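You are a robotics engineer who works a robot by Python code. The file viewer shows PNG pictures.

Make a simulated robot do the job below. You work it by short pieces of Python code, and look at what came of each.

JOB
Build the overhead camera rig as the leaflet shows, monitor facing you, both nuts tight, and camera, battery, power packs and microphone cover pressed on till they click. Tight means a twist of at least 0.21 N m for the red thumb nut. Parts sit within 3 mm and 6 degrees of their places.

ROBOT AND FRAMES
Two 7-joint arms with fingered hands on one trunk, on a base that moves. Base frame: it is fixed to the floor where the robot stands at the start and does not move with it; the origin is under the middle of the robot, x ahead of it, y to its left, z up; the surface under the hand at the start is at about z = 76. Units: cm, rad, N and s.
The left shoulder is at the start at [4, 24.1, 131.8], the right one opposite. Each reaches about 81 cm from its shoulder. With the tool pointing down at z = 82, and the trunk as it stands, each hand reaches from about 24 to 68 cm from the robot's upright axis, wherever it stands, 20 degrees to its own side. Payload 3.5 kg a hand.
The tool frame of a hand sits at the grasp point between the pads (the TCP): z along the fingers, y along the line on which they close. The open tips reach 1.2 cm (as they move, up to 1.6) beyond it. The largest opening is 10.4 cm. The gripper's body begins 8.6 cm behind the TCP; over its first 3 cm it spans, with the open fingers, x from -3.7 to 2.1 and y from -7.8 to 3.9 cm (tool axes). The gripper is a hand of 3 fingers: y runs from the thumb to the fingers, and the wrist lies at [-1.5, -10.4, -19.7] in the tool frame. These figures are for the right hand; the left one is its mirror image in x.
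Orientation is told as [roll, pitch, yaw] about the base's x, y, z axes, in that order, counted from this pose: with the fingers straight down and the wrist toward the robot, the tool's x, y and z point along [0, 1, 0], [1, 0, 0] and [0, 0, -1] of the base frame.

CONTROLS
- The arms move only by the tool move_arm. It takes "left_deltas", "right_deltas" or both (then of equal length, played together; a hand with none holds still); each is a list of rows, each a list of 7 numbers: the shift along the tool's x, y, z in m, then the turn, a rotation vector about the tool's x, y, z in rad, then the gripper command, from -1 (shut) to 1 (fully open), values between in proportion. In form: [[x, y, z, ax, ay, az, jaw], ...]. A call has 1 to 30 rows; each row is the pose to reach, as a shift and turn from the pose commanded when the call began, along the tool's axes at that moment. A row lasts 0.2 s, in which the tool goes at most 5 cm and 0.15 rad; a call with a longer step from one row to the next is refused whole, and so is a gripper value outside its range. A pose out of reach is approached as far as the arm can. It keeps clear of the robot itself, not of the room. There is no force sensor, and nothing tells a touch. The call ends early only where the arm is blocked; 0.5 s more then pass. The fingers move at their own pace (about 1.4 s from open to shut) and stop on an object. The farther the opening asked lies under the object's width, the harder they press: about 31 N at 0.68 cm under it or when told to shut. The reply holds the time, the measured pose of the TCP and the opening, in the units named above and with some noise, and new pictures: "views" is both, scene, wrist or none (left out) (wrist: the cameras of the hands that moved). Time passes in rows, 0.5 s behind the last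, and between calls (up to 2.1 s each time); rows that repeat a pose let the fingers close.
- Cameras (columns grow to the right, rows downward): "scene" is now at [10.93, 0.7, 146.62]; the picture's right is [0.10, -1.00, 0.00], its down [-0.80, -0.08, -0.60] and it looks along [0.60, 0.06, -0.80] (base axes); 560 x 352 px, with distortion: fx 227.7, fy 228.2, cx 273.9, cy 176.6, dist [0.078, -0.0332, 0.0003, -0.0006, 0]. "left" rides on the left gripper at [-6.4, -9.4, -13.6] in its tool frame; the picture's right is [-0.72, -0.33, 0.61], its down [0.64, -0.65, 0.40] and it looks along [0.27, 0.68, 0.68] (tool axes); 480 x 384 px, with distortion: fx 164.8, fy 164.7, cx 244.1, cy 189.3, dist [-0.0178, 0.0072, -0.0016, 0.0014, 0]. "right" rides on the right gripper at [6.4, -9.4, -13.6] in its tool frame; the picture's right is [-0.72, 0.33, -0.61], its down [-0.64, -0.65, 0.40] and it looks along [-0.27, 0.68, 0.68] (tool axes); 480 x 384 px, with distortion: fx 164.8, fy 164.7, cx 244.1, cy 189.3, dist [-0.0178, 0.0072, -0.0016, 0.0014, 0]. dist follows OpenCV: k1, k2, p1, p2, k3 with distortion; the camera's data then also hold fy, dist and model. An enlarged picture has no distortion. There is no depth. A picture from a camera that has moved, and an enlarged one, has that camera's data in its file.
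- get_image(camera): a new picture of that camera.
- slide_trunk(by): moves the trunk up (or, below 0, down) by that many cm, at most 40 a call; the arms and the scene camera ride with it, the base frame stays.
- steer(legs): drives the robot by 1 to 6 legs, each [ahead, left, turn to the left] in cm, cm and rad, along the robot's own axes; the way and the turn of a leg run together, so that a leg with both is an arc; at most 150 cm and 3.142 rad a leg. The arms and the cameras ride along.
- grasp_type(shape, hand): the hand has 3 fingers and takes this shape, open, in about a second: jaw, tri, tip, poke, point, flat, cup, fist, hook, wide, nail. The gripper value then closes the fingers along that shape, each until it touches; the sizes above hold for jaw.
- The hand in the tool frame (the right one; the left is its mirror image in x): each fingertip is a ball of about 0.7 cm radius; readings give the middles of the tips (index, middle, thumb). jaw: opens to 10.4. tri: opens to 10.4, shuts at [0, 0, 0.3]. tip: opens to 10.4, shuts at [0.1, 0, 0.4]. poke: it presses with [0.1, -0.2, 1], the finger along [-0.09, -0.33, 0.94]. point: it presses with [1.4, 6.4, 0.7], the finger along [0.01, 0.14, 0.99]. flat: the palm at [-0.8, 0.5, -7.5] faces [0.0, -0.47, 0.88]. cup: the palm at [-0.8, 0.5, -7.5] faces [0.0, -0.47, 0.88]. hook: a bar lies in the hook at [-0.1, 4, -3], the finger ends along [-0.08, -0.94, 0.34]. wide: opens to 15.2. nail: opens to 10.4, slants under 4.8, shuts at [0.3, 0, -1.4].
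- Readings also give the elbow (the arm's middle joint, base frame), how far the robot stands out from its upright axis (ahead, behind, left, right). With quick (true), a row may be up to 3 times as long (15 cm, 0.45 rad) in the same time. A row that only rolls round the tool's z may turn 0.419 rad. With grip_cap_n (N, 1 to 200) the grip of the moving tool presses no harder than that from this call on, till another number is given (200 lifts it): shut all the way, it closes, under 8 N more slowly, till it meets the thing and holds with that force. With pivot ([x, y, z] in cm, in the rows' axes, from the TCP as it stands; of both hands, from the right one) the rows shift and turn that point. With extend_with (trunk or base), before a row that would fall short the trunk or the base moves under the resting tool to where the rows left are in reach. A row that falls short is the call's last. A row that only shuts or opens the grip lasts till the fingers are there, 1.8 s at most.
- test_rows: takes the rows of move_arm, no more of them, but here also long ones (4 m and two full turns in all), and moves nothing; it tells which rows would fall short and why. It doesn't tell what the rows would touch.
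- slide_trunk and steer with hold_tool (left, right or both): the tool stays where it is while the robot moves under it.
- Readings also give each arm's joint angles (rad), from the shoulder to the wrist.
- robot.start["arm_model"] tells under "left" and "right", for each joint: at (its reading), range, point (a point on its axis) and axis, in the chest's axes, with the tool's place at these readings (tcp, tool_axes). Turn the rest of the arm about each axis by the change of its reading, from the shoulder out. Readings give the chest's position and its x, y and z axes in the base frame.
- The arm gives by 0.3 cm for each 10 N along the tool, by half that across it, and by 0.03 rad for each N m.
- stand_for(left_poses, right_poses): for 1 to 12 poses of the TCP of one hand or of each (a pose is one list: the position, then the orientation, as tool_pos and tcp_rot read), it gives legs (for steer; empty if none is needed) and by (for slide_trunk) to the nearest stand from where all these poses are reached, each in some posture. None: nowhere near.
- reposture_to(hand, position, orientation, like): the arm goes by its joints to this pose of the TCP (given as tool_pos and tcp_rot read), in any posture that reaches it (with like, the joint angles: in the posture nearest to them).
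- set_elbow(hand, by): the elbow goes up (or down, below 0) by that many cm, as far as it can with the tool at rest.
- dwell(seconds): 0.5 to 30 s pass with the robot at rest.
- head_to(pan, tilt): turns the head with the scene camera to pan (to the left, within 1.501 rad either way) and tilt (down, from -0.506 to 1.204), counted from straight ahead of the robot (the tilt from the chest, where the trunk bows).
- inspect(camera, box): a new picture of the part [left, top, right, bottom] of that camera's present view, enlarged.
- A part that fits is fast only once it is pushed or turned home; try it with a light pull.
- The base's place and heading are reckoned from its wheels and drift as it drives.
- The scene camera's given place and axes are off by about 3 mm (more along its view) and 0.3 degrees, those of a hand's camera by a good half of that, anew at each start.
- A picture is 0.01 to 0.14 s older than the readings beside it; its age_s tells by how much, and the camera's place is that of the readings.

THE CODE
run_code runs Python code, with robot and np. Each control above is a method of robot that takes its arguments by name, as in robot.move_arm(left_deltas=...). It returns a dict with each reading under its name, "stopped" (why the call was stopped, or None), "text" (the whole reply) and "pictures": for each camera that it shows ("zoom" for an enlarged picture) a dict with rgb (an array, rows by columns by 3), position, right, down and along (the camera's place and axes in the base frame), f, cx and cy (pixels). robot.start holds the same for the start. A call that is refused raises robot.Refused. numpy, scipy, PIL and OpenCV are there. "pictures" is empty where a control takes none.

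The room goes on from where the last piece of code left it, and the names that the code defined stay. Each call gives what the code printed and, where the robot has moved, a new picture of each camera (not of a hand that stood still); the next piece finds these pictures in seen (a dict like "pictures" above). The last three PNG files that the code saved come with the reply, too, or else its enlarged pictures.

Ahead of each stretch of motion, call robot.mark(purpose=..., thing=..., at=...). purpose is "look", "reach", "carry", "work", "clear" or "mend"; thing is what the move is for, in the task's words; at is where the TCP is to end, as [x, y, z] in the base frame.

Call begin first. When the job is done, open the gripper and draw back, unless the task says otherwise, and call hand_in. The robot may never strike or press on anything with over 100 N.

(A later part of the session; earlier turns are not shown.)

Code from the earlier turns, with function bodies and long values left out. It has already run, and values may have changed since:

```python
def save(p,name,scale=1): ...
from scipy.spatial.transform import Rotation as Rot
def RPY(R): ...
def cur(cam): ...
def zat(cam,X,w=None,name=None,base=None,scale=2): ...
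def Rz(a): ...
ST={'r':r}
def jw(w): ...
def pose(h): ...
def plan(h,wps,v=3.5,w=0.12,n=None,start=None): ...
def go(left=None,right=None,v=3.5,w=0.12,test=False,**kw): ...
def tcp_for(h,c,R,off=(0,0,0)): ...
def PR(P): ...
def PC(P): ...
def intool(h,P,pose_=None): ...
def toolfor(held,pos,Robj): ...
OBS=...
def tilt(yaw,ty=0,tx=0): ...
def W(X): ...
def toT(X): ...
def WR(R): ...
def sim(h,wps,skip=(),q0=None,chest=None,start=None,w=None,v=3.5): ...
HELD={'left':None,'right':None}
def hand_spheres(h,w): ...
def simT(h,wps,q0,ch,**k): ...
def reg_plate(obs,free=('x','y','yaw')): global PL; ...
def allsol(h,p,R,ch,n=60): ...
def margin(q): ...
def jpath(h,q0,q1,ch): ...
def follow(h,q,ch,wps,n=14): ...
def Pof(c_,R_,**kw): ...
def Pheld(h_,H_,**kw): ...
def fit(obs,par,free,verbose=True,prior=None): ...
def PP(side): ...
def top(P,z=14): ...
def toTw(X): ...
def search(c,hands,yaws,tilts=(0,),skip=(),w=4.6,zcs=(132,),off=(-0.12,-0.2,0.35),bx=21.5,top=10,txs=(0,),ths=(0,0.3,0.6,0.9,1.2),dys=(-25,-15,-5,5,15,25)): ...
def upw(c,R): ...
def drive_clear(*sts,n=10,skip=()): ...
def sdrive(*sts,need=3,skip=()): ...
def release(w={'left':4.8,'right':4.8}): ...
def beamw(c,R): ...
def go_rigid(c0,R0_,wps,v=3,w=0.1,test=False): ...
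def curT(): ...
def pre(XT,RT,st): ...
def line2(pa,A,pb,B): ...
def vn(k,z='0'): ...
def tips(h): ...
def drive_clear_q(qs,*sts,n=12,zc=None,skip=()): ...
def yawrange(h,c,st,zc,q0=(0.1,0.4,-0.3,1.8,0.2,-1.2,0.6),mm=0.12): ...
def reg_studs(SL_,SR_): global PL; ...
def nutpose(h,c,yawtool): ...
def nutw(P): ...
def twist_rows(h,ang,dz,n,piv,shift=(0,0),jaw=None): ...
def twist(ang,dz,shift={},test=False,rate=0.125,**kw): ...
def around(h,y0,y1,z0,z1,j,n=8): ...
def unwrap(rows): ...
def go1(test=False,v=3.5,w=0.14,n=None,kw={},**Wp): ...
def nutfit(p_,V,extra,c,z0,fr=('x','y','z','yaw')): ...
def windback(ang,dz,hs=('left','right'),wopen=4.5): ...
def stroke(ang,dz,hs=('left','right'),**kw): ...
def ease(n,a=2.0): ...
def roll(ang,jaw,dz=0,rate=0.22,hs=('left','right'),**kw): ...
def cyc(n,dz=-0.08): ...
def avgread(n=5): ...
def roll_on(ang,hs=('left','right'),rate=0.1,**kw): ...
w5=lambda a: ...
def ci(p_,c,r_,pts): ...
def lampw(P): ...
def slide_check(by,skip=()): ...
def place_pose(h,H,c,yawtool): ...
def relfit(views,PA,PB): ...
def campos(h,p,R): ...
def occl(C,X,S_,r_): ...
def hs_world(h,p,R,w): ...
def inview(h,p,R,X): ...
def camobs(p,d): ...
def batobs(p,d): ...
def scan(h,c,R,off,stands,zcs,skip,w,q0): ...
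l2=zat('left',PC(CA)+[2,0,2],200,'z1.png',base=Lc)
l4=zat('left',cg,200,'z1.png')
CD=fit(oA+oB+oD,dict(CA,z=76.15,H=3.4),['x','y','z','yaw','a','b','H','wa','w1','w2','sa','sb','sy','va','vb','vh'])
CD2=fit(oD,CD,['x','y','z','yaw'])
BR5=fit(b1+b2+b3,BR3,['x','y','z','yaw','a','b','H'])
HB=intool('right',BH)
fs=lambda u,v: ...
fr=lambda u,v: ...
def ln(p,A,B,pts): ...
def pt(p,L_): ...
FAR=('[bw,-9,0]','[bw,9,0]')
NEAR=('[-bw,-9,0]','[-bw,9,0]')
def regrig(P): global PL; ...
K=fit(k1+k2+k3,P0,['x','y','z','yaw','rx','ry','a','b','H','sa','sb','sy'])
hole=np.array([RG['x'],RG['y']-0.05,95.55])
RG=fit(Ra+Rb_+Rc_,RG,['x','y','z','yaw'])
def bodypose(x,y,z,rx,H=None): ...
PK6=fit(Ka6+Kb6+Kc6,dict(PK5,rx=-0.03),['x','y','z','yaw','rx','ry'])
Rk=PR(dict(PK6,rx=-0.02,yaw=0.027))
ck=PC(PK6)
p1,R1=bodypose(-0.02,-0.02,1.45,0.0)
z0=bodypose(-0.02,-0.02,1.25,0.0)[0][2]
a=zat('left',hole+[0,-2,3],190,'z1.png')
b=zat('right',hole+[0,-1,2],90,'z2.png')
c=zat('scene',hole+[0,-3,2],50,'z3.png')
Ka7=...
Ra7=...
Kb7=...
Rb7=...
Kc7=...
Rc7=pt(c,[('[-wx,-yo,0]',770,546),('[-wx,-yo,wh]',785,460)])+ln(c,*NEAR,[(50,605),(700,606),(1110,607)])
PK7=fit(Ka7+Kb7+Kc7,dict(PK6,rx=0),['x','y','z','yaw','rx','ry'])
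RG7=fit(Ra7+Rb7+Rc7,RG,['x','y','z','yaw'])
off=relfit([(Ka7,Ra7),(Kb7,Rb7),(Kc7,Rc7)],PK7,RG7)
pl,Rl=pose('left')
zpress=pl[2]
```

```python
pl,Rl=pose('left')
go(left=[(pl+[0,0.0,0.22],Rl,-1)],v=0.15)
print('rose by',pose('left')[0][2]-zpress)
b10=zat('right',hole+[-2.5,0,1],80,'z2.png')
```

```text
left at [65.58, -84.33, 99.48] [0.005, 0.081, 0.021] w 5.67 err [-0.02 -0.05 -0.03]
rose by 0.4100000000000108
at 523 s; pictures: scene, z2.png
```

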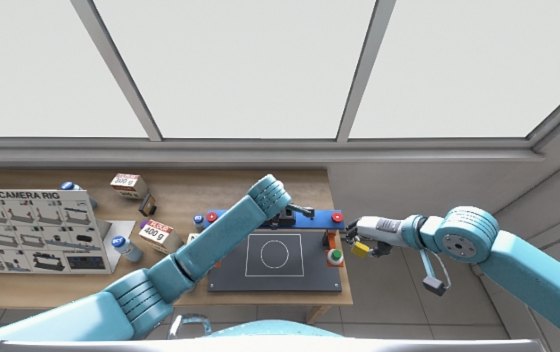

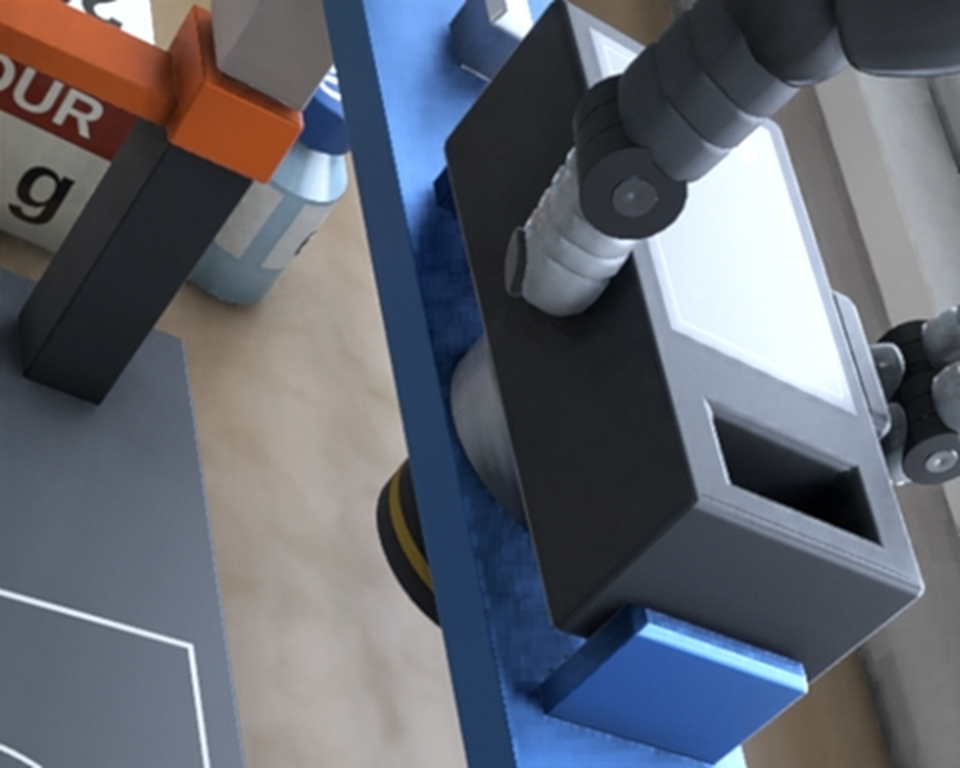

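```python
pl,Rl=pose('left')
robot.mark(purpose='work',thing='camera body and beam, back down onto the posts',at=[65.6,-84.3,99.1])
go(left=[(pl+[0,0.05,-0.85],Rl,-1)],v=0.25)
b11=zat('right',hole+[-2.5,0,1],80,'z1.png')
```

```text
left at [65.69, -84.37, 99.11] [-0.001, 0.077, 0.02] w 5.67 err [ 0.11 -0.09  0.48]
at 524 s; pictures: scene, left, z1.png
```

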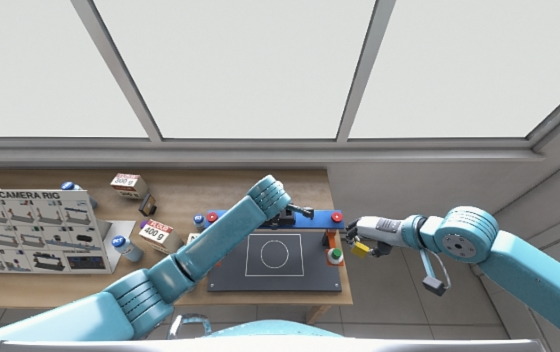

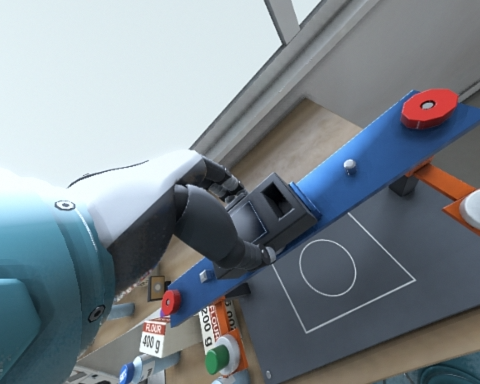

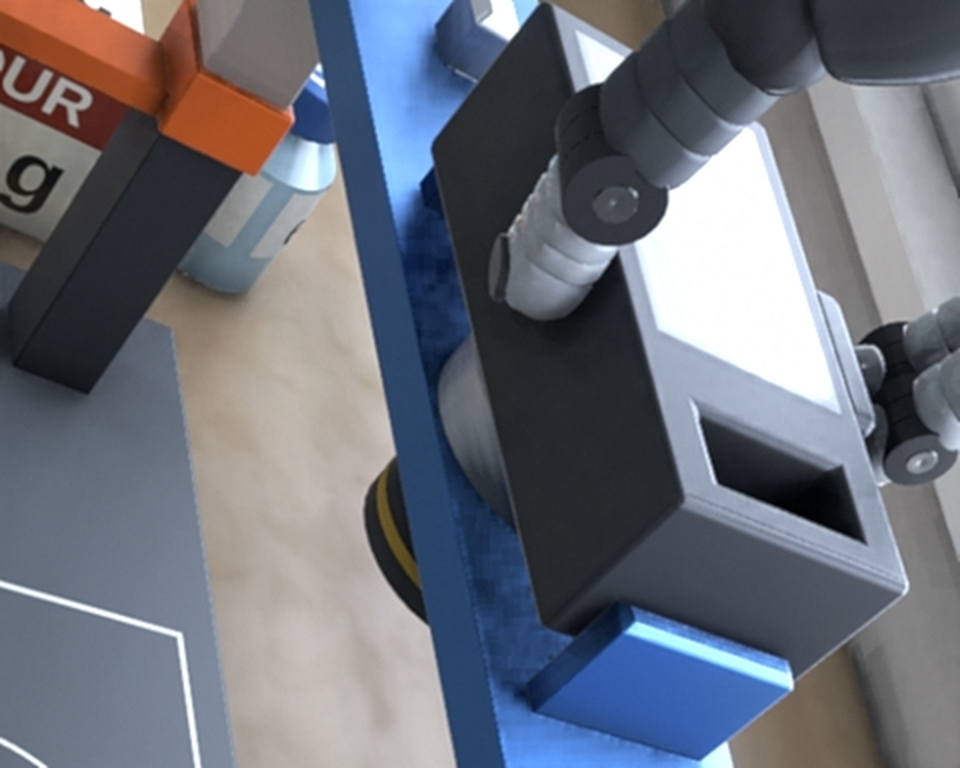

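```python
robot.mark(purpose='clear',thing='camera body',at=W([54,-66,106]).round(1).tolist())
release({'left':8.0})
OBS['camera']=('box',[61.9,-87.4,98.5],np.eye(3),[3.2,5.45,1.75])
r6=zat('right',pose('right')[0]+[0,0,-1],100,'z1.png')
slot=PC(PK7)+Rz(0.018)@[0,K['sy'],K['H']]; print(slot)
pb,Rb=toolfor(HB,slot+[0,0,0.9],0.018-np.pi/2); print(pb,RPY(Rb))
for pT,yl in(((50,-66,104),-0.9),((54,-66,104),-1.0),((58,-64,104),-1.0),((58,-64,106),-1.1),((60,-66,105),-0.9),((62,-66,105),-1.0)):
    p=W(pT); R=WR(tilt(yl)); C=campos('left',p,R)
    print(pT,yl,'cam',toT(C).round(0),'own',round(occl(C,slot,*hs_world('left',p,R,5)),1),'right hand',round(occl(C,slot+[0,0,0.4],*hs_world('right',pb,Rb,2.7)),1),inview('left',p,R,slot))
print('scene',occl(cur('scene')['position'],slot+[0,0,.4],*hs_world('right',pb,Rb,2.7)))
```

```text
{'left': (7.97, [65.6, -84.27, 98.77])}
[ 65.163 -88.368 100.264]
[ 64.993 -87.942 104.712] [-0.091 -0.036 -0.024]
(50, -66, 104) -0.9 cam [ 39. -63. 118.] own 4.1 right hand 2.2 (array([238., 112.]), 40.7)
(54, -66, 104) -1.0 cam [ 44. -62. 118.] own 4.2 right hand 2.3 (array([242., 112.]), 39.2)
(58, -64, 104) -1.0 cam [ 48. -60. 118.] own 4.5 right hand 2.5 (array([259.,  96.]), 39.1)
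(58, -64, 106) -1.1 cam [ 48. -59. 120.] own 4.3 right hand 2.5 (array([253., 111.]), 40.7)
(60, -66, 105) -0.9 cam [ 49. -63. 119.] own 4.6 right hand 2.4 (array([281.,  95.]), 36.6)
(62, -66, 105) -1.0 cam [ 52. -62. 119.] own 4.6 right hand 2.5 (array([278.,  96.]), 36.7)
scene -0.8380740543800083
at 525 s; pictures: scene, left, z1.png
```

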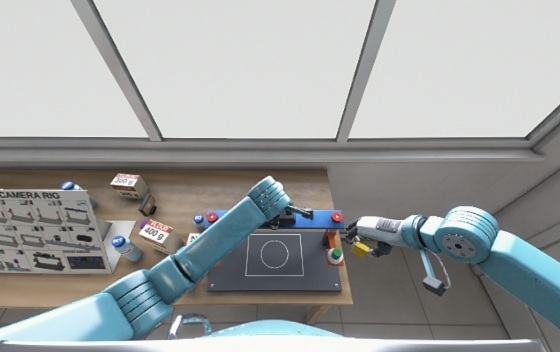

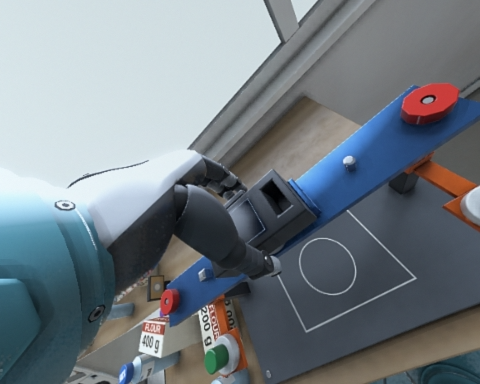

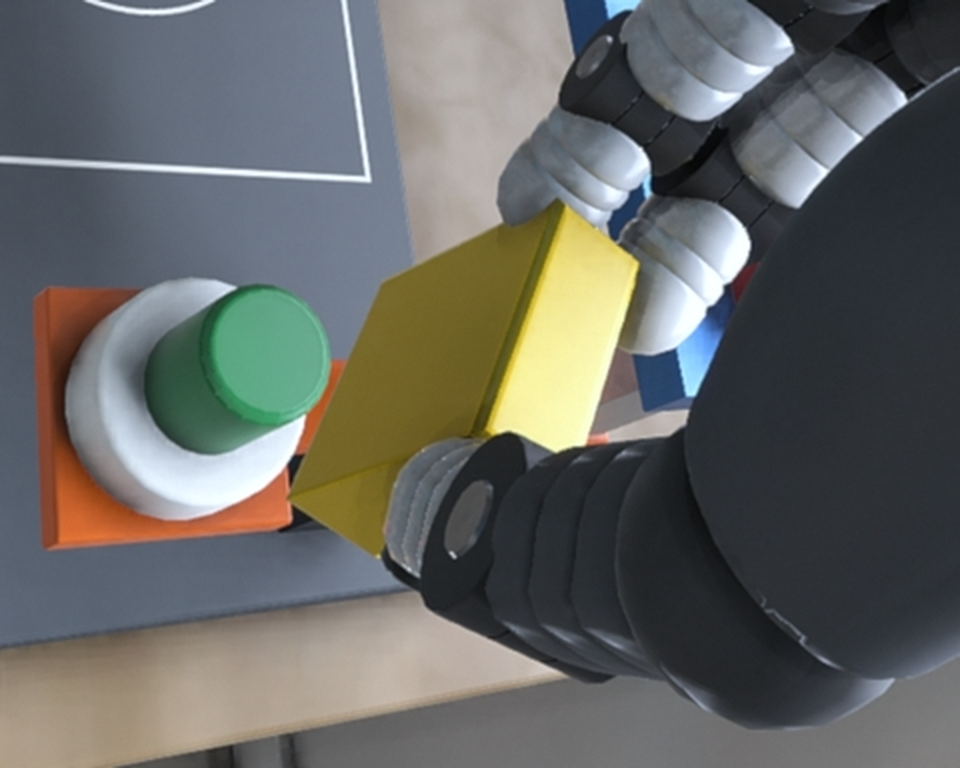

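```python
b6=batobs(r6,dict(t1=(641,262),t2=(561,198),t3=(481,432),b2=(381,282),b3=(288,497),b4=(378,559)))
BS={k:BR5[k] for k in('a','b','H')}
BH=fit(b6,Pheld('right',HB,**BS),['x','y','z','yaw','rx','ry']); HB=intool('right',BH)
pb,Rb=toolfor(HB,slot+[0,0,0.9],0.018-np.pi/2); print(pb,RPY(Rb))
pl,Rl=pose('left'); pr,Rr=pose('right')
wl=[(pl+[0,0,4.5],Rl,jw(8)),(W([60,-76,106]),WR(tilt(-0.5)),jw(6)),(W([58,-67,105]),WR(tilt(-1.0)),jw(5))]
wr=[(pr+[0,0,3],Rr,-1),(pb+[-4,-9,3],Rz(0.3)@Rb,-1),(pb+[0,0,1.5],Rb,-1),(pb,Rb,-1)]
def handgap(wl,wr,v=3.5,w=0.12):
    A=plan('left',wl,v,w); B=plan('right',wr,v,w); N=max(len(A),len(B)); A=plan('left',wl,v,w,n=N); B=plan('right',wr,v,w,n=N); out=[]
    for (p,R,j),(p2,R2,j2) in zip(A,B):
        s=hand_spheres('left',6); s2=hand_spheres('right',4); X=p+s[:,:3]@R.T; Y=p2+s2[:,:3]@R2.T
        out.append((np.linalg.norm(X[:,None]-Y[None],axis=2)-s[:,3][:,None]-s2[:,3][None]).min())
    print('hand gap',np.round(out,0))
handgap(wl,wr,v=2.6)
sim('left',wl,skip=('camera','walls')); sim('right',wr,w=2.7,skip=()); go(left=wl,right=wr,test=True,v=2.6)
```

```text
x=54.222(0.063) y=-105.550(0.028) z=98.878(0.093) yaw=-0.558(0.009) rx=0.015(0.007) ry=0.078(0.009) | rms 0.015 max 0.03@5
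right in tool: origin [0.07 0.25 3.32] rot vs upright [-0.024  0.076 -1.484]
[ 64.821 -88.171 104.472] [-0.074 -0.031 -0.068]
hand gap [ 9.  9. 10. 11. 13. 15. 15. 15. 15. 14. 14. 13. 13. 13.]
sim left end q [ 0.35  0.86 -0.62  1.96  1.1  -1.06 -0.36] [(3.4, 'beam', 'hand', [62.0, -88.0, 100.0]), (6.9, 'postL', 'hand', [58.0, -67.0, 105.0]), (13.4, 'packL', 'hand', [58.0, -67.0, 105.0]), (15.1, 'lampL', 'hand', [58.0, -67.0, 105.0])]
sim right end q [ 0.31  0.04 -0.78  1.84 -0.32 -1.62  0.78] [(-0.0, 'camera', 'hand', [61.0, -91.0, 104.0]), (2.1, 'walls', 'hand', [61.0, -91.0, 104.0]), (4.6, 'beam', 'hand', [61.0, -91.0, 104.0]), (7.2, 'postR', 'hand', [56.0, -102.0, 107.0])]
14 rows: every row is in reach
left fingertips at the last pose, as now bent (base frame): [[63.2, -68.1, 104.7], [64.5, -67.0, 104.7], [58.3, -59.7, 104.8]]
right fingertips at the last pose, as now bent (base frame): [[66.9, -87.8, 104.2], [66.5, -89.3, 104.3], [62.7, -88.1, 104.2]]
at 525 s; pictures: scene
```

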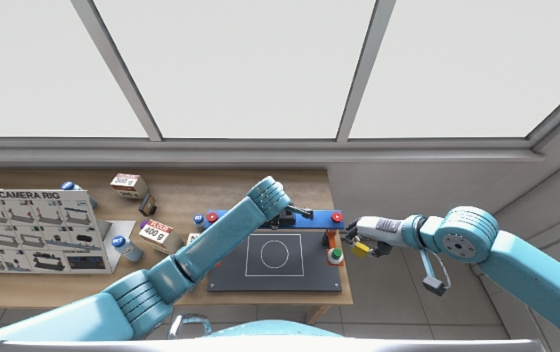

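```python
robot.mark(purpose='carry',thing='battery',at=(pb-[0,0,3]).round(1).tolist())
go(left=wl,right=wr,v=2.6); print(ST['r']['right_fingertips'])
a=zat('right',slot+[0,0,1.2],120,'z1.png'); b=zat('left',slot+[0,0,1.2],80,'z2.png'); c=zat('scene',slot+[0,2,0],60,'z3.png')
```

```text
left at [61.02, -63.75, 104.99] [0.006, -0.004, -0.981] w 5.0 err [-0.08  0.02 -0.01]
right at [64.69, -88.1, 104.82] [-0.076, -0.032, -0.066] w 2.51 err [-0.13  0.07  0.35]
[[0.61, 2.11, 0.41], [-1.04, 1.82, 0.43], [-0.02, -2.0, 0.29]]
at 528 s; pictures: scene, right, left, z1.png, z2.png, z3.png
```

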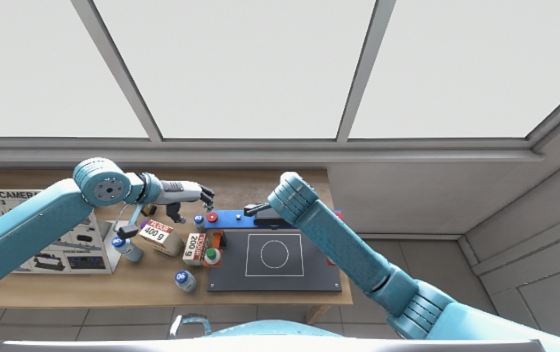

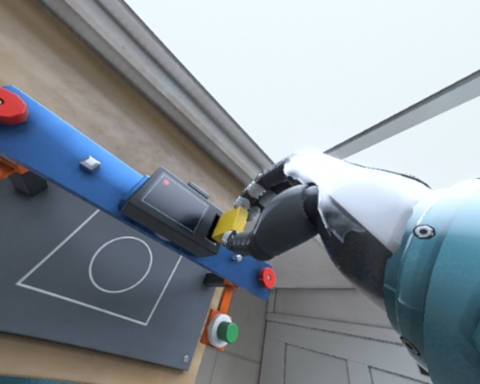

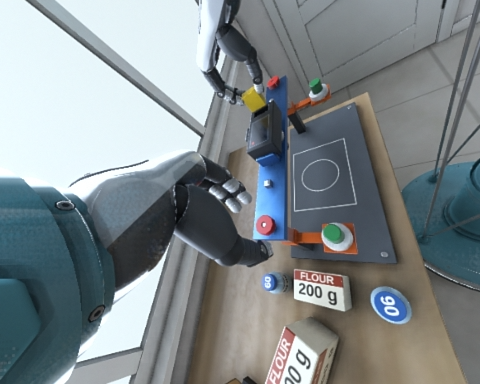

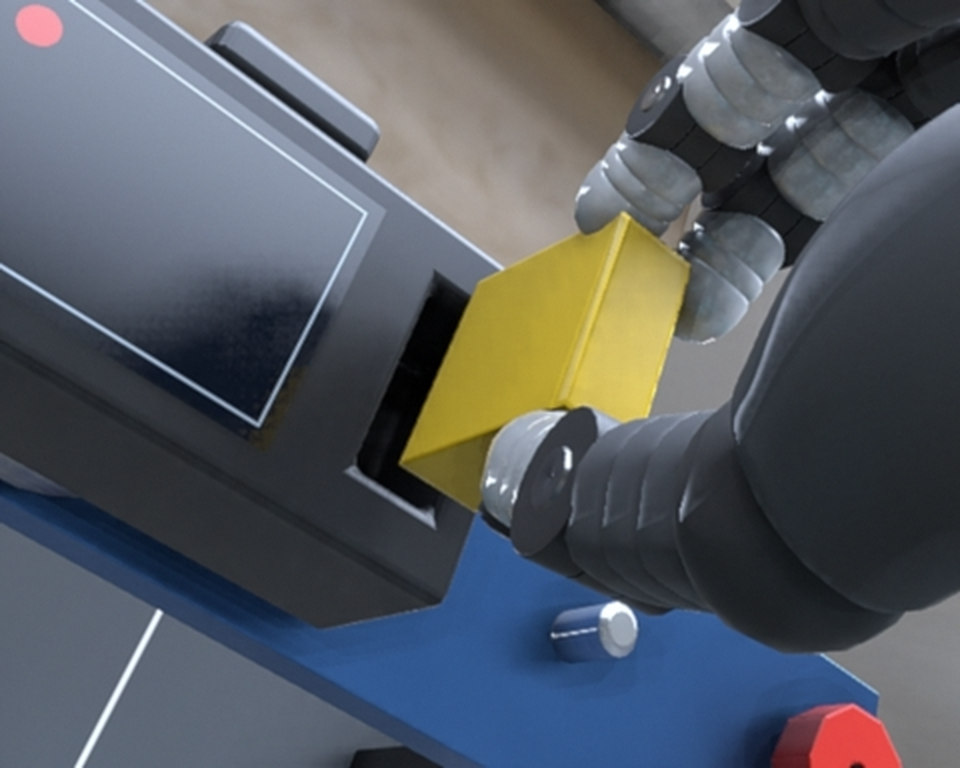

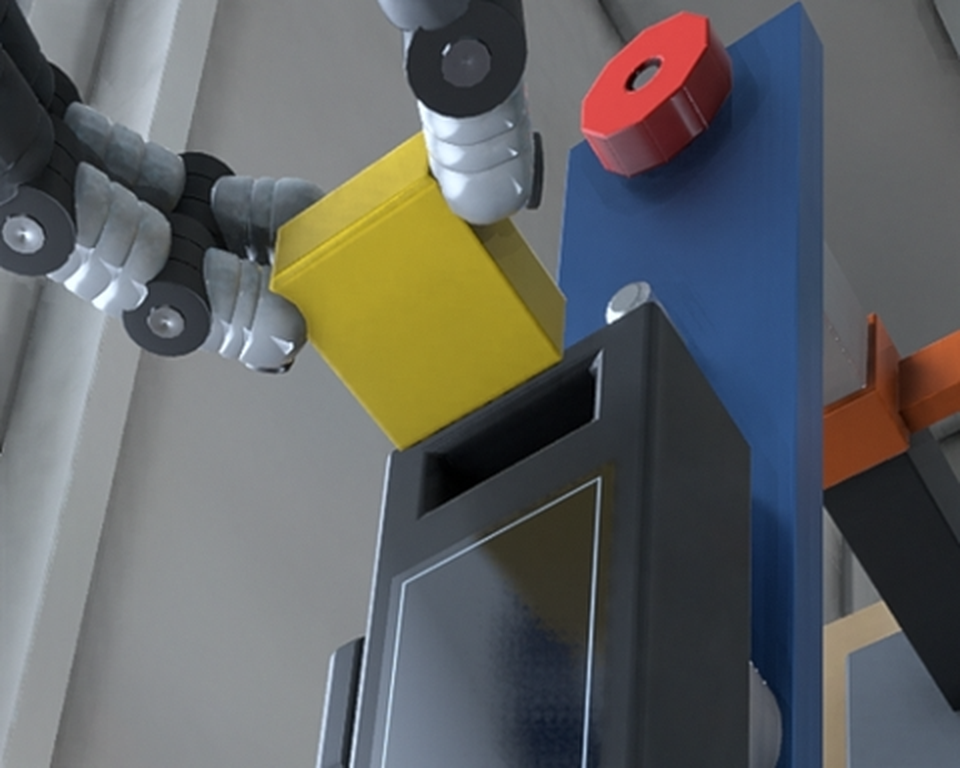

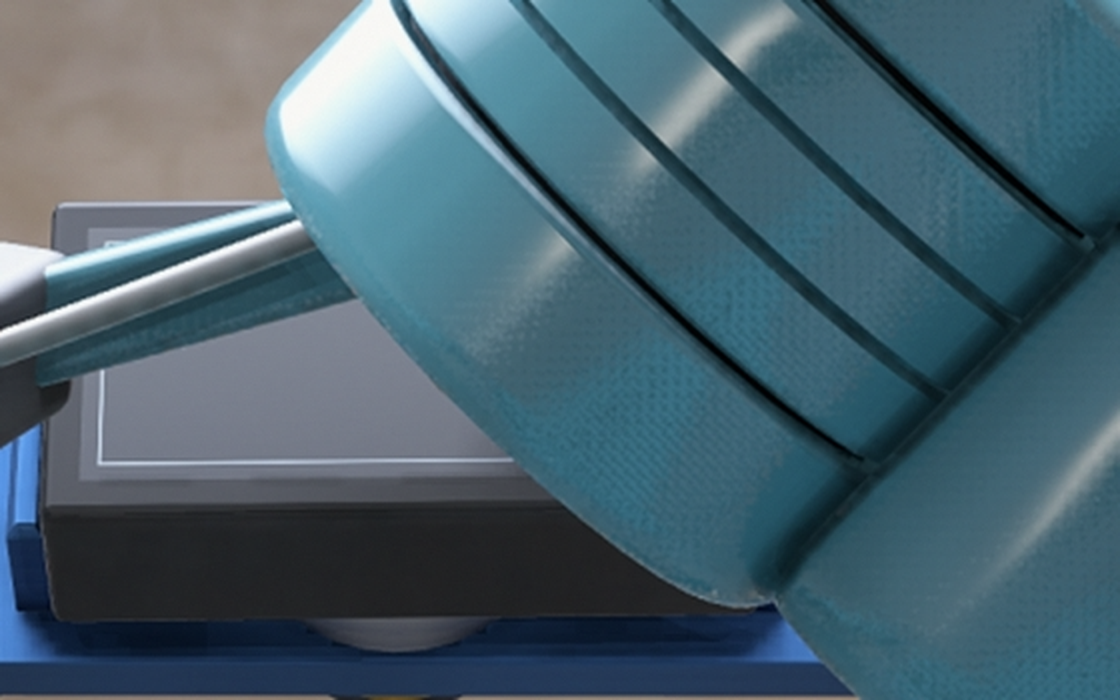

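```python
Ba=batobs(a,dict(t1=(692,264),t2=(625,211),t3=(560,408),b2=(478,281),b3=(398,463),b4=(474,513)))
Bb=batobs(b,dict(t2=(269,288),t1=(278,229),b2=(401,451),b3=(562,359),b4=(566,298)))+ln(b,'[a,b,H]','[a,-b,H]',[(420,133)])+ln(b,'[-a,-b,H]','[-a,-b,0]',[(480,242)])
Sa=camobs(a,dict(s1=(435,269),s2=(344,470),s3=(437,531),w4=(367,213),w3=(259,426),fr=(441,604),fr0=(320,629)))
Sb=camobs(b,dict(s1=(417,519),s2=(599,418),s3=(604,349),s4=(424,453),w4=(403,584),w3=(600,479),br=(390,454),fr=(655,301),fr0=(750,447)))
PB=fit(Ba+Bb,Pheld('right',HB,**BS),['x','y','z','yaw','rx','ry']); PS=fit(Sa+Sb,dict(PK7,rx=0,ry=0),['x','y','z','yaw','rx','ry','sa','sb','sy','wa','w2'])
for o_ in(Ba,Bb): fit(o_,PB,['x','y','z','yaw','rx','ry'])
for o_ in(Sa,Sb): fit(o_,PS,['x','y','yaw'])
def slotobs(S_): return [(p_,e.replace('sy+sb','sb').replace('sy-sb','-sb').replace(',H]',',0]'),u,v) for p_,e,u,v in S_ if 'sa' in e]
PSl=dict(PS); PSl.update(zip('xyz',PC(PS)+PR(PS)@[0,PS['sy'],PS['H']]))
off=relfit([([o for o in Ba if o[1].endswith(',0]')],slotobs(Sa)),([o for o in Bb[:5] if o[1].endswith(',0]')],slotobs(Sb))],PB,PSl)
off=relfit([(Ba,slotobs(Sa)),(Bb,slotobs(Sb))],PB,PSl)
```

```text
x=64.908(0.018) y=-88.225(0.024) z=101.559(0.019) yaw=-1.550(0.007) rx=-0.018(0.007) ry=-0.009(0.006) | rms 0.027 max 0.06@0
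x=65.018(0.023) y=-84.145(0.027) z=97.051(0.034) yaw=0.021(0.005) rx=0.007(0.008) ry=0.004(0.005) sa=1.830(0.013) sb=0.864(0.016) sy=-3.968(0.029) wa=1.933(0.017) w2=-1.629(0.039) | rms 0.027 max 0.05@2
x=64.936(0.057) y=-88.256(0.049) z=101.461(0.088) yaw=-1.545(0.009) rx=-0.009(0.008) ry=-0.003(0.008) | rms 0.021 max 0.04@3
x=65.076(0.079) y=-88.524(0.149) z=101.422(0.084) yaw=-1.552(0.013) rx=-0.027(0.017) ry=-0.013(0.011) | rms 0.009 max 0.02@2
x=64.986(0.023) y=-84.149(0.013) yaw=0.021(0.005) | rms 0.016 max 0.03@1
x=65.057(0.024) y=-84.155(0.017) yaw=0.018(0.005) | rms 0.022 max 0.04@7
offset [ 0.24  0.05 -1.16] res [0.0, 0.0]
offset [ 0.23  0.07 -1.13] res [0.0, 0.0]
at 528 s; pictures: none, as the robot has not moved
```

```python
pr,Rr=pose('right'); cB=PC(PB); dR=Rot.from_rotvec([0.015,0.006,0]).as_matrix()
p1=cB+dR@(pr-cB)+[0.23,0.06,0]; R1=dR@Rr
go(right=[(p1+[0,0,-0.4],R1,-1),(p1+[0,0,-0.9],R1,-1)],v=0.3)
a=zat('right',slot+[0,0,1.2],120,'z1.png'); b=zat('left',slot+[0,0,1.2],80,'z2.png')
```

```text
right at [64.87, -88.22, 103.66] [-0.06, -0.028, -0.066] w 2.51 err [-0.07 -0.13 -0.26]
at 530 s; pictures: scene, right, z1.png, z2.png
```

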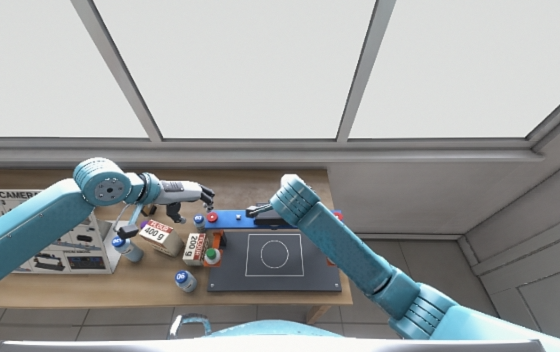

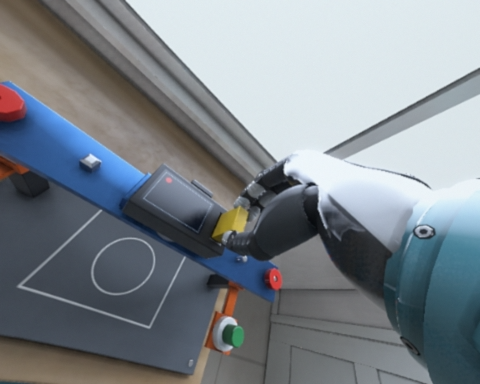

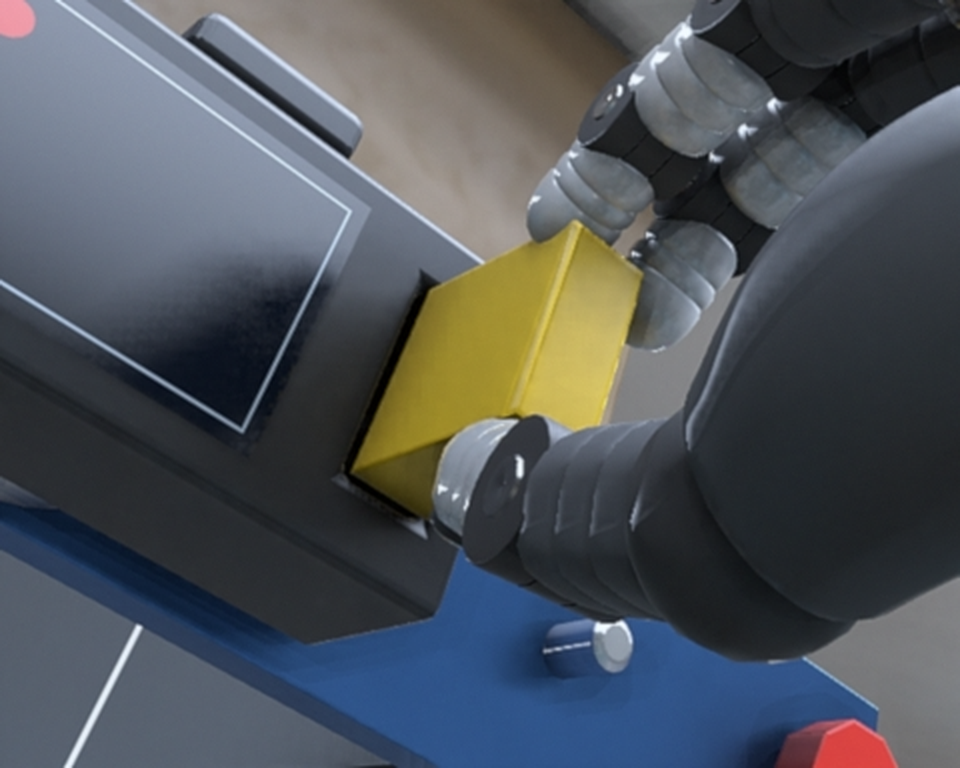

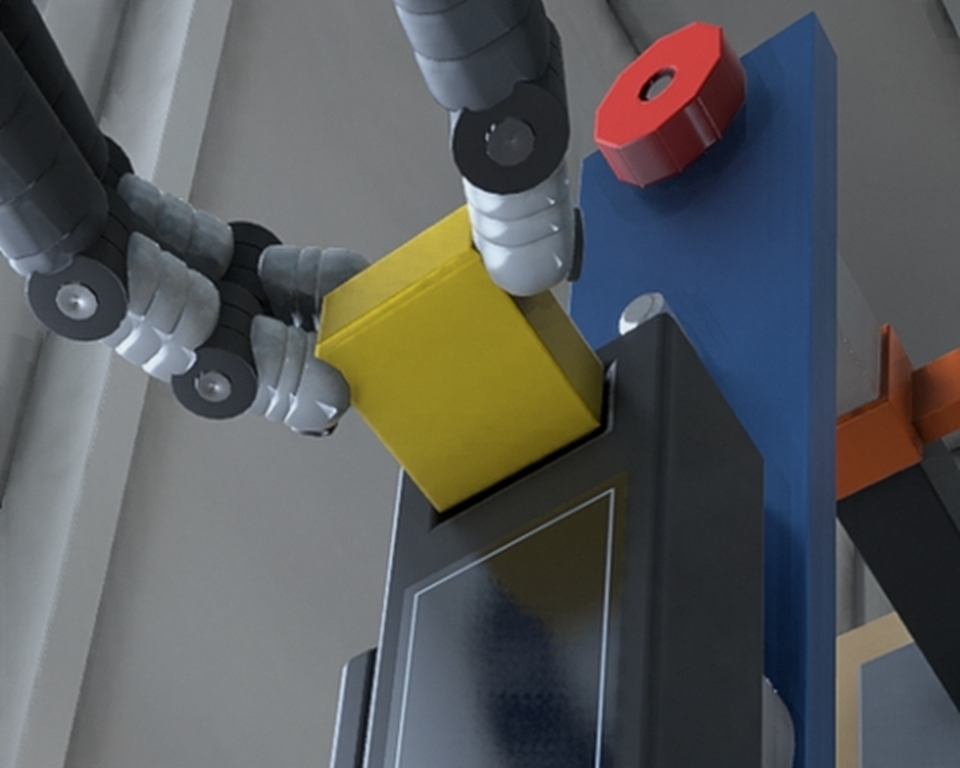

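```python
Ba=batobs(a,dict(t1=(644,273),t2=(576,220),t3=(512,417),b2=(430,290),b3=(350,472),b4=(426,521)))
Bb=batobs(b,dict(t2=(315,355),t1=(324,296),b2=(440,514),b3=(600,426),b4=(604,366)))
Sa=camobs(a,dict(s1=(421,268),s2=(331,479),s3=(427,540),w4=(350,211),w3=(243,433)))
Sb=camobs(b,dict(s1=(430,530),s2=(612,429),s3=(617,359),w4=(416,595),w3=(613,489)))
PB2=fit(Ba+Bb,PB,['x','y','z','yaw','rx','ry'])
off=relfit([(Ba,slotobs(Sa)),(Bb,slotobs(Sb))],PB2,PSl); intool('right',PB2)
```

```text
x=65.102(0.019) y=-88.169(0.025) z=100.302(0.022) yaw=-1.543(0.008) rx=0.004(0.007) ry=-0.010(0.006) | rms 0.029 max 0.05@0
offset [ 0.03  0.04 -0.05] res [0.01, 0.01]
right in tool: origin [0.27 0.13 3.35] rot vs upright [-0.013  0.066 -1.477]
at 530 s; pictures: none, as the robot has not moved
```

```python
pr,Rr=pose('right'); zmouth=pr[2]-0.05
go(right=[(pr+[0.03,0.03,-0.5],Rr,-1),(pr+[0.03,0.03,-1.85],Rr,-1)],v=0.35)
print('depth by TCP',zmouth-pose('right')[0][2],ST['r']['right_fingertips'])
a=zat('right',slot+[0,0,1.2],120,'z1.png'); b=zat('left',slot+[0,0,1.2],80,'z2.png')
```

```text
right at [65.14, -88.2, 102.09] [-0.057, -0.032, -0.067] w 2.53 err [ 0.24 -0.01  0.28]
depth by TCP 1.519999999999996 [[0.61, 2.11, 0.41], [-1.13, 1.7, 0.29], [-0.02, -2.0, 0.29]]
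at 531 s; pictures: scene, right, z1.png, z2.png
```

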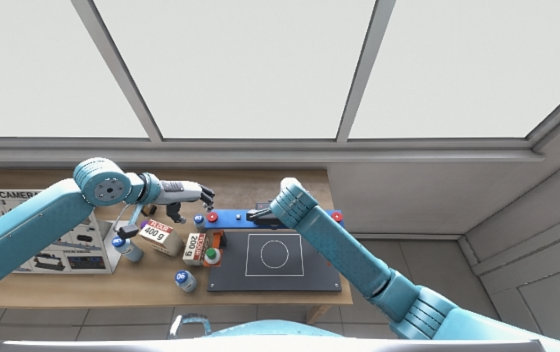

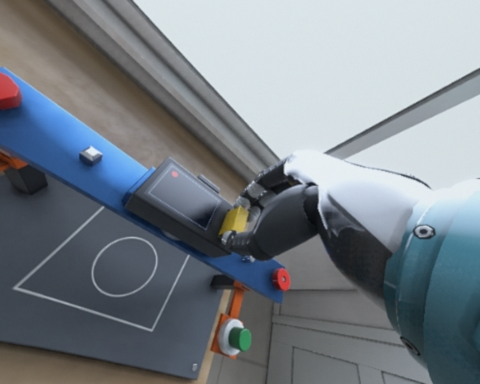

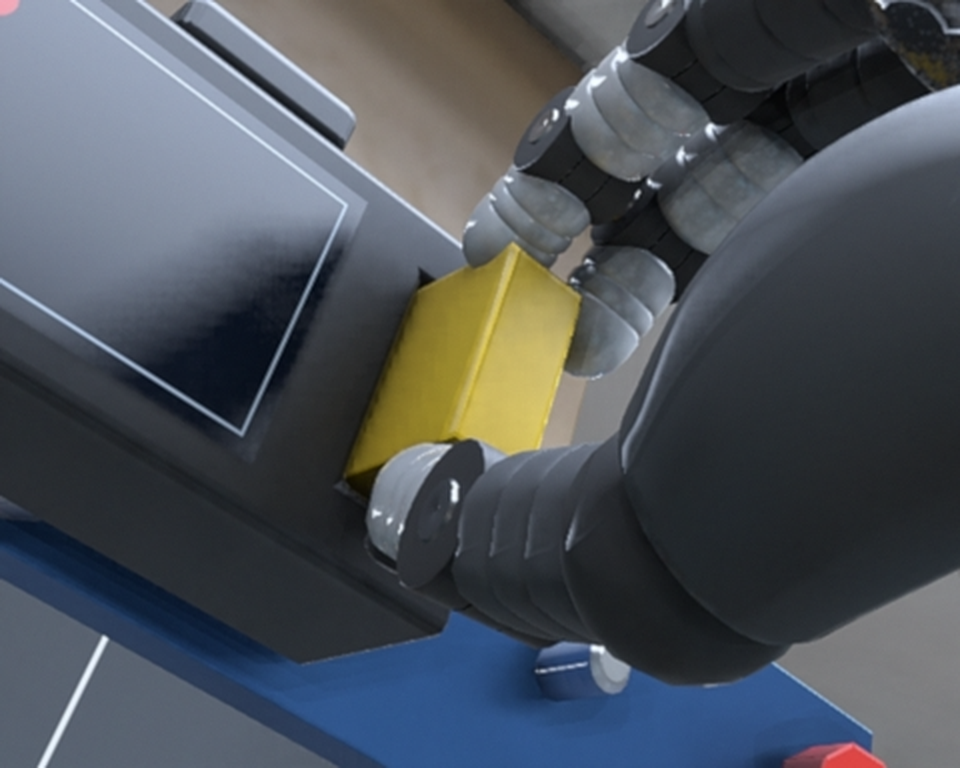

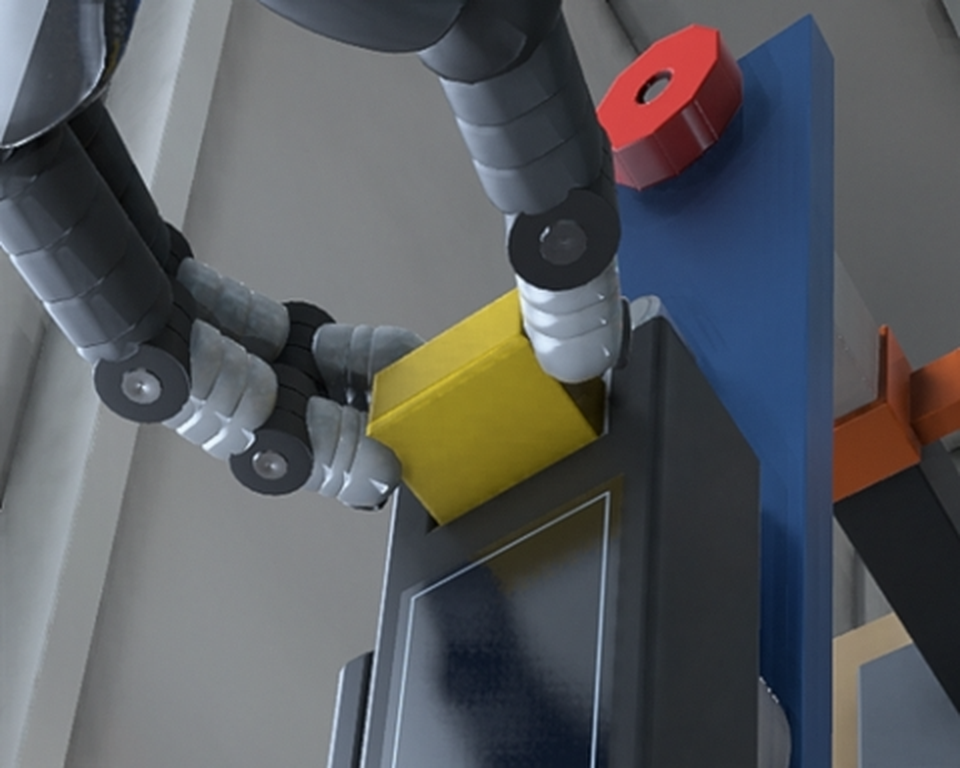

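```python
pr,Rr=pose('right')
robot.mark(purpose='work',thing='battery, press till it clicks',at=(pr-[0,0,0.45]).round(1).tolist())
go(right=[(pr+[-0.08,0,-0.85],Rr,-1)],v=0.17,grip_cap_n=18)
print('depth by TCP',zmouth-pose('right')[0][2],'commanded depth',1.8+0.85,ST['r']['right_fingertips'])
a=zat('right',slot+[0,0,1.2],120,'z1.png'); b=zat('left',slot+[0,0,1.2],80,'z2.png')
```

```text
right at [65.13, -88.07, 101.39] [-0.056, -0.033, -0.067] w 2.47 err [0.07 0.13 0.15]
depth by TCP 2.219999999999999 commanded depth 2.65 [[0.61, 2.11, 0.41], [-1.09, 1.63, 0.32], [-0.02, -2.0, 0.29]]
at 533 s; pictures: scene, right, z1.png, z2.png
```

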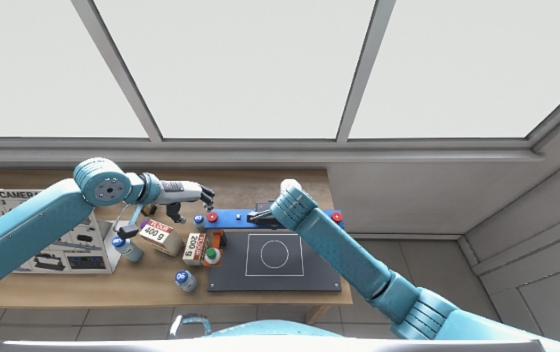

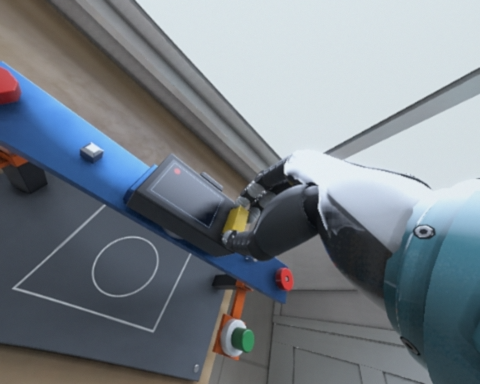

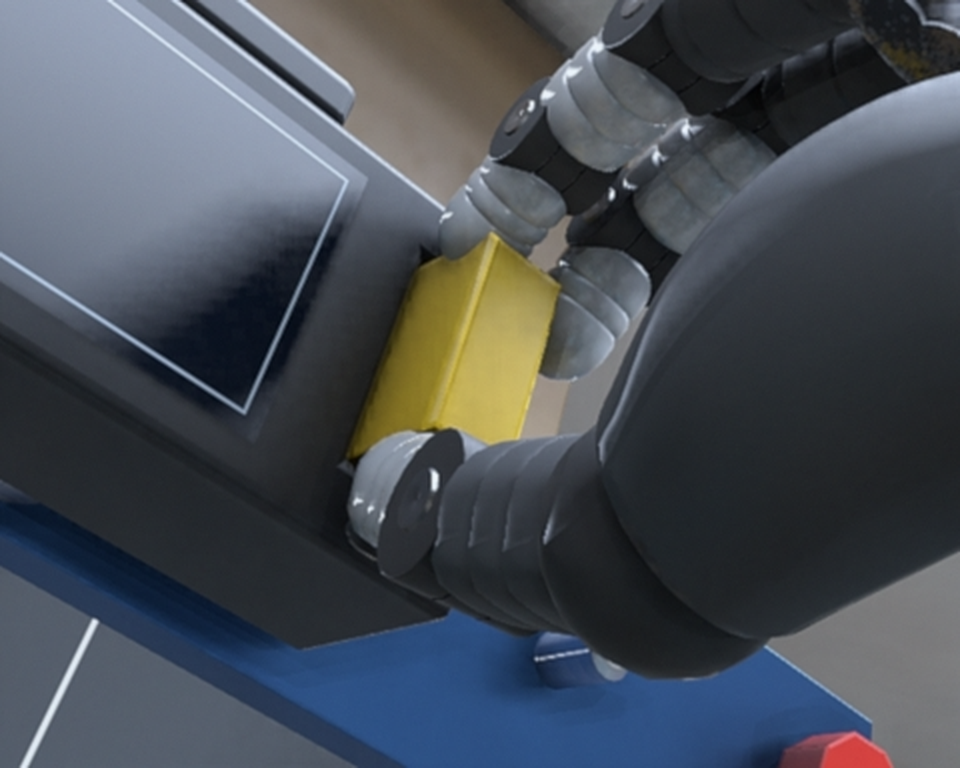

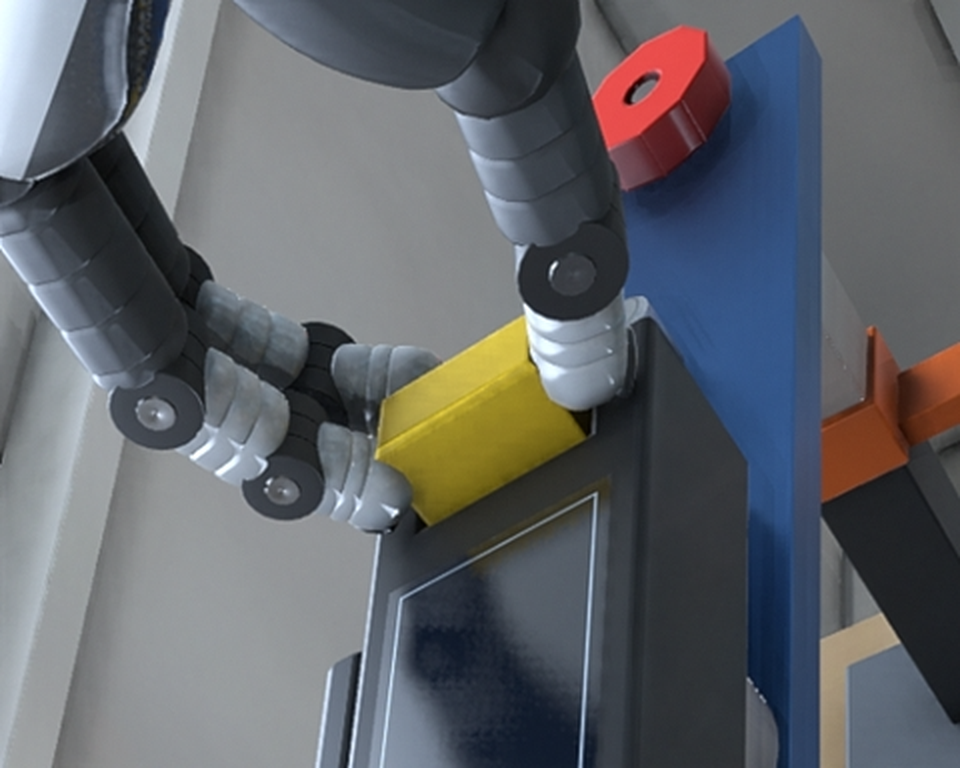

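```python
Ba3=batobs(a,dict(t1=(560,287),t2=(492,233),t3=(433,430)))+ln(a,'[a,b,H]','[a,-b,H]',[(520,438)])
Bb3=batobs(b,dict(t2=(374,458),t1=(383,400)))+ln(b,'[a,b,H]','[a,-b,H]',[(522,318)])+ln(b,'[-a,b,H]','[-a,b,0]',[(427,524)])+ln(b,'[-a,-b,H]','[-a,-b,0]',[(585,436)])
Sa3=camobs(a,dict(s1=(422,243),w4=(348,180),w3=(246,413)))
Sb3=camobs(b,dict(s1=(415,533),s2=(597,433),w4=(401,598),w3=(597,493)))
PB3=fit(Ba3+Bb3,dict(PB2,z=98.1),['x','y','z','yaw','rx','ry']); PS3=fit(Sa3+Sb3,PS,['x','y','z'])
off=relfit([(Ba3,Sa3),(Bb3,Sb3)],PB3,PS3); print('depth',off[2]+PS['H'],'protrudes',BS['H']-off[2]-PS['H'])
Pd=fit(ln(l4,'[ia,sy+1,H-d]','[ia,sy-1,H-d]',[(590,264),(623,237)]),dict(CD2,ia=1.67,d=2.3),['d'])
Pd=fit(ln(l2,'[ia,sy+1,H-d]','[ia,sy-1,H-d]',[(534,181),(564,158)]),dict(CD,ia=1.67,d=2.3),['d'])
S=cur('scene'); z=zat('scene',W([55,-12,80.5]),93/2,None,base=S); save(z,'z1.png',2)
z=zat('scene',W([55,-2,80.5]),93/2,None,base=S); save(z,'z2.png',2)
```

```text
x=65.252(0.047) y=-88.032(0.087) z=98.317(0.035) yaw=-1.549(0.01) rx=0.041(0.02) ry=0.025(0.011) | rms 0.039 max 0.08@0
x=65.234(0.022) y=-84.163(0.027) z=96.990(0.028) | rms 0.057 max 0.10@0
offset [-0.01  3.86 -1.33] res [0.03, 0.03]
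depth 2.0983305522906024 protrudes 1.5020110302090006
d=2.418(0.043) | rms 0.000 max 0.00@0
d=2.650(0.07) | rms 0.007 max 0.01@0
at 533 s; pictures: z1.png, z2.png
```

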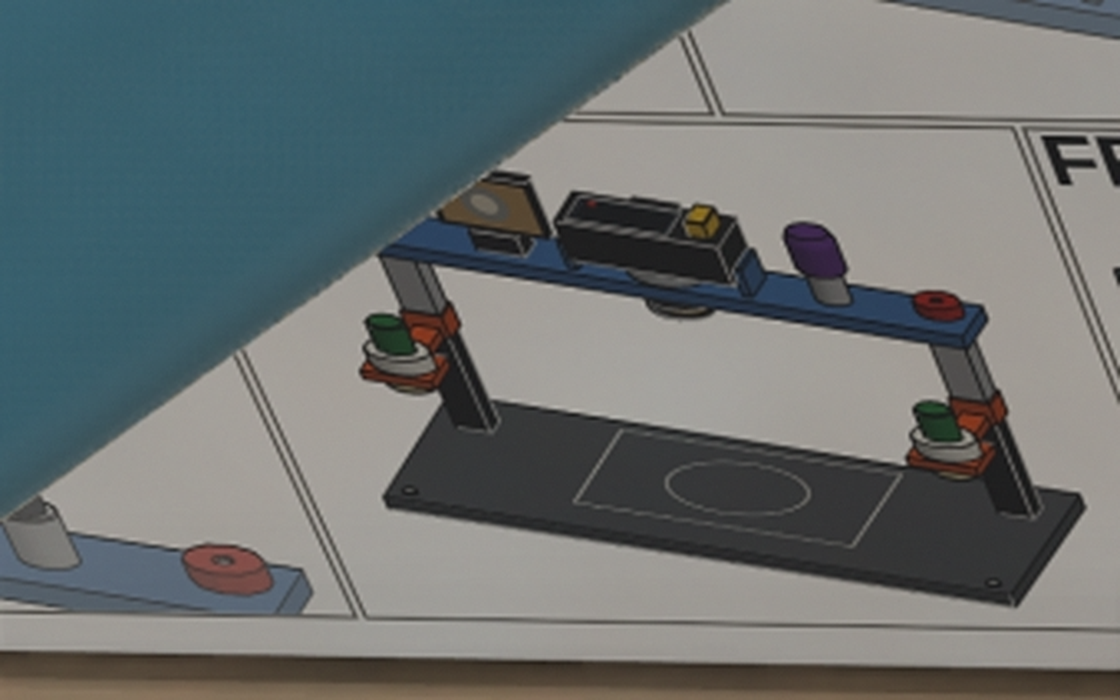

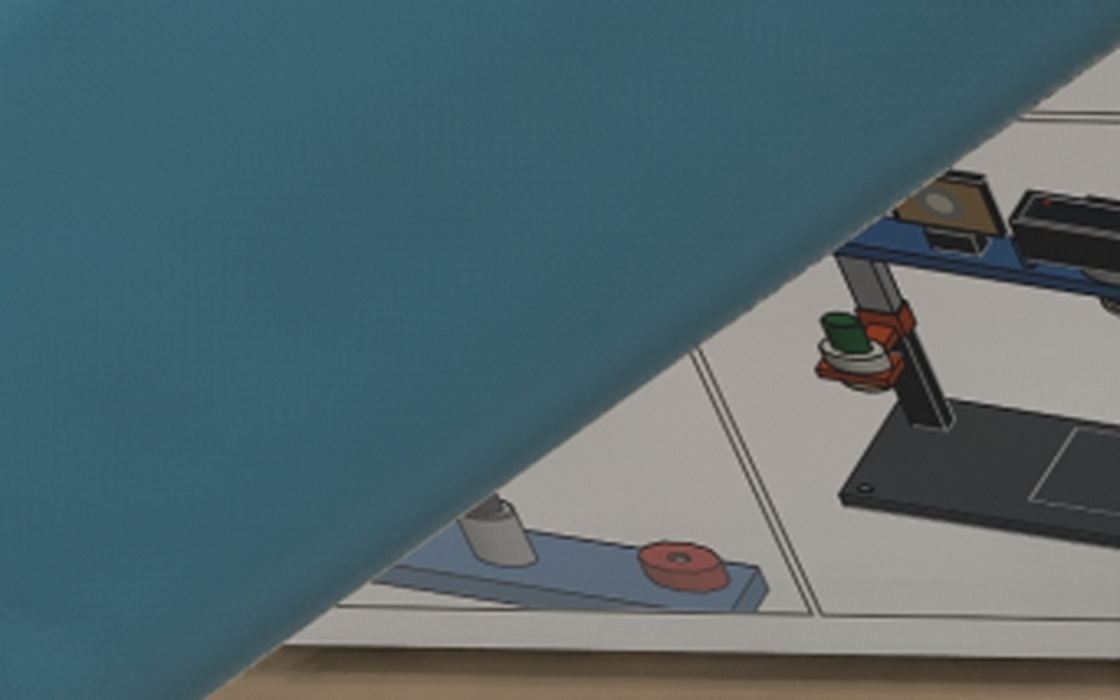

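```python
pr,Rr=pose('right')
Pb_=dict(PB3,rx=0,ry=0,yaw=-1.552); Pb_['y']=PB3['y']-0.08
topc=top(dict(PB3),BS['H']); print('top centre',topc,'in tool',Rr.T@(topc-pr))
for e in(1,-1): print(e,(Rr.T@(topc+Rz(-1.552)@[0,e*1.59,-0.6]-pr)).round(2))
release({'right':4.0}); HELD['right']=None
pr2,Rr2=pose('right'); print(pr2-pr)
R1=tilt(0.018+0.04,0,0); 
p1=tcp_for('right',topc-[0,0,0.3],R1,(-0.15,0.0,0.35)); print(p1,p1-pr)
go(right=[(p1,R1,jw(4.0))],v=0.3,w=0.05)
a=zat('right',slot+[0,0,1.2],120,'z1.png'); b=zat('left',slot+[0,0,1.2],80,'z2.png')
```

```text
top centre [ 65.344 -88.18  101.913] in tool [-0.124  0.238 -0.51 ]
1 [0.05 1.8  0.13]
-1 [-0.23 -1.36  0.04]
{'right': (4.16, [65.24, -88.13, 101.44])}
[ 0.11 -0.06  0.05]
[ 65.335 -88.031 101.963] [0.205 0.039 0.573]
right at [65.04, -88.11, 101.58] [-0.001, 0.006, 0.051] w 4.05 err [-0.3  -0.08 -0.38]
at 536 s; pictures: scene, right, z1.png, z2.png
```

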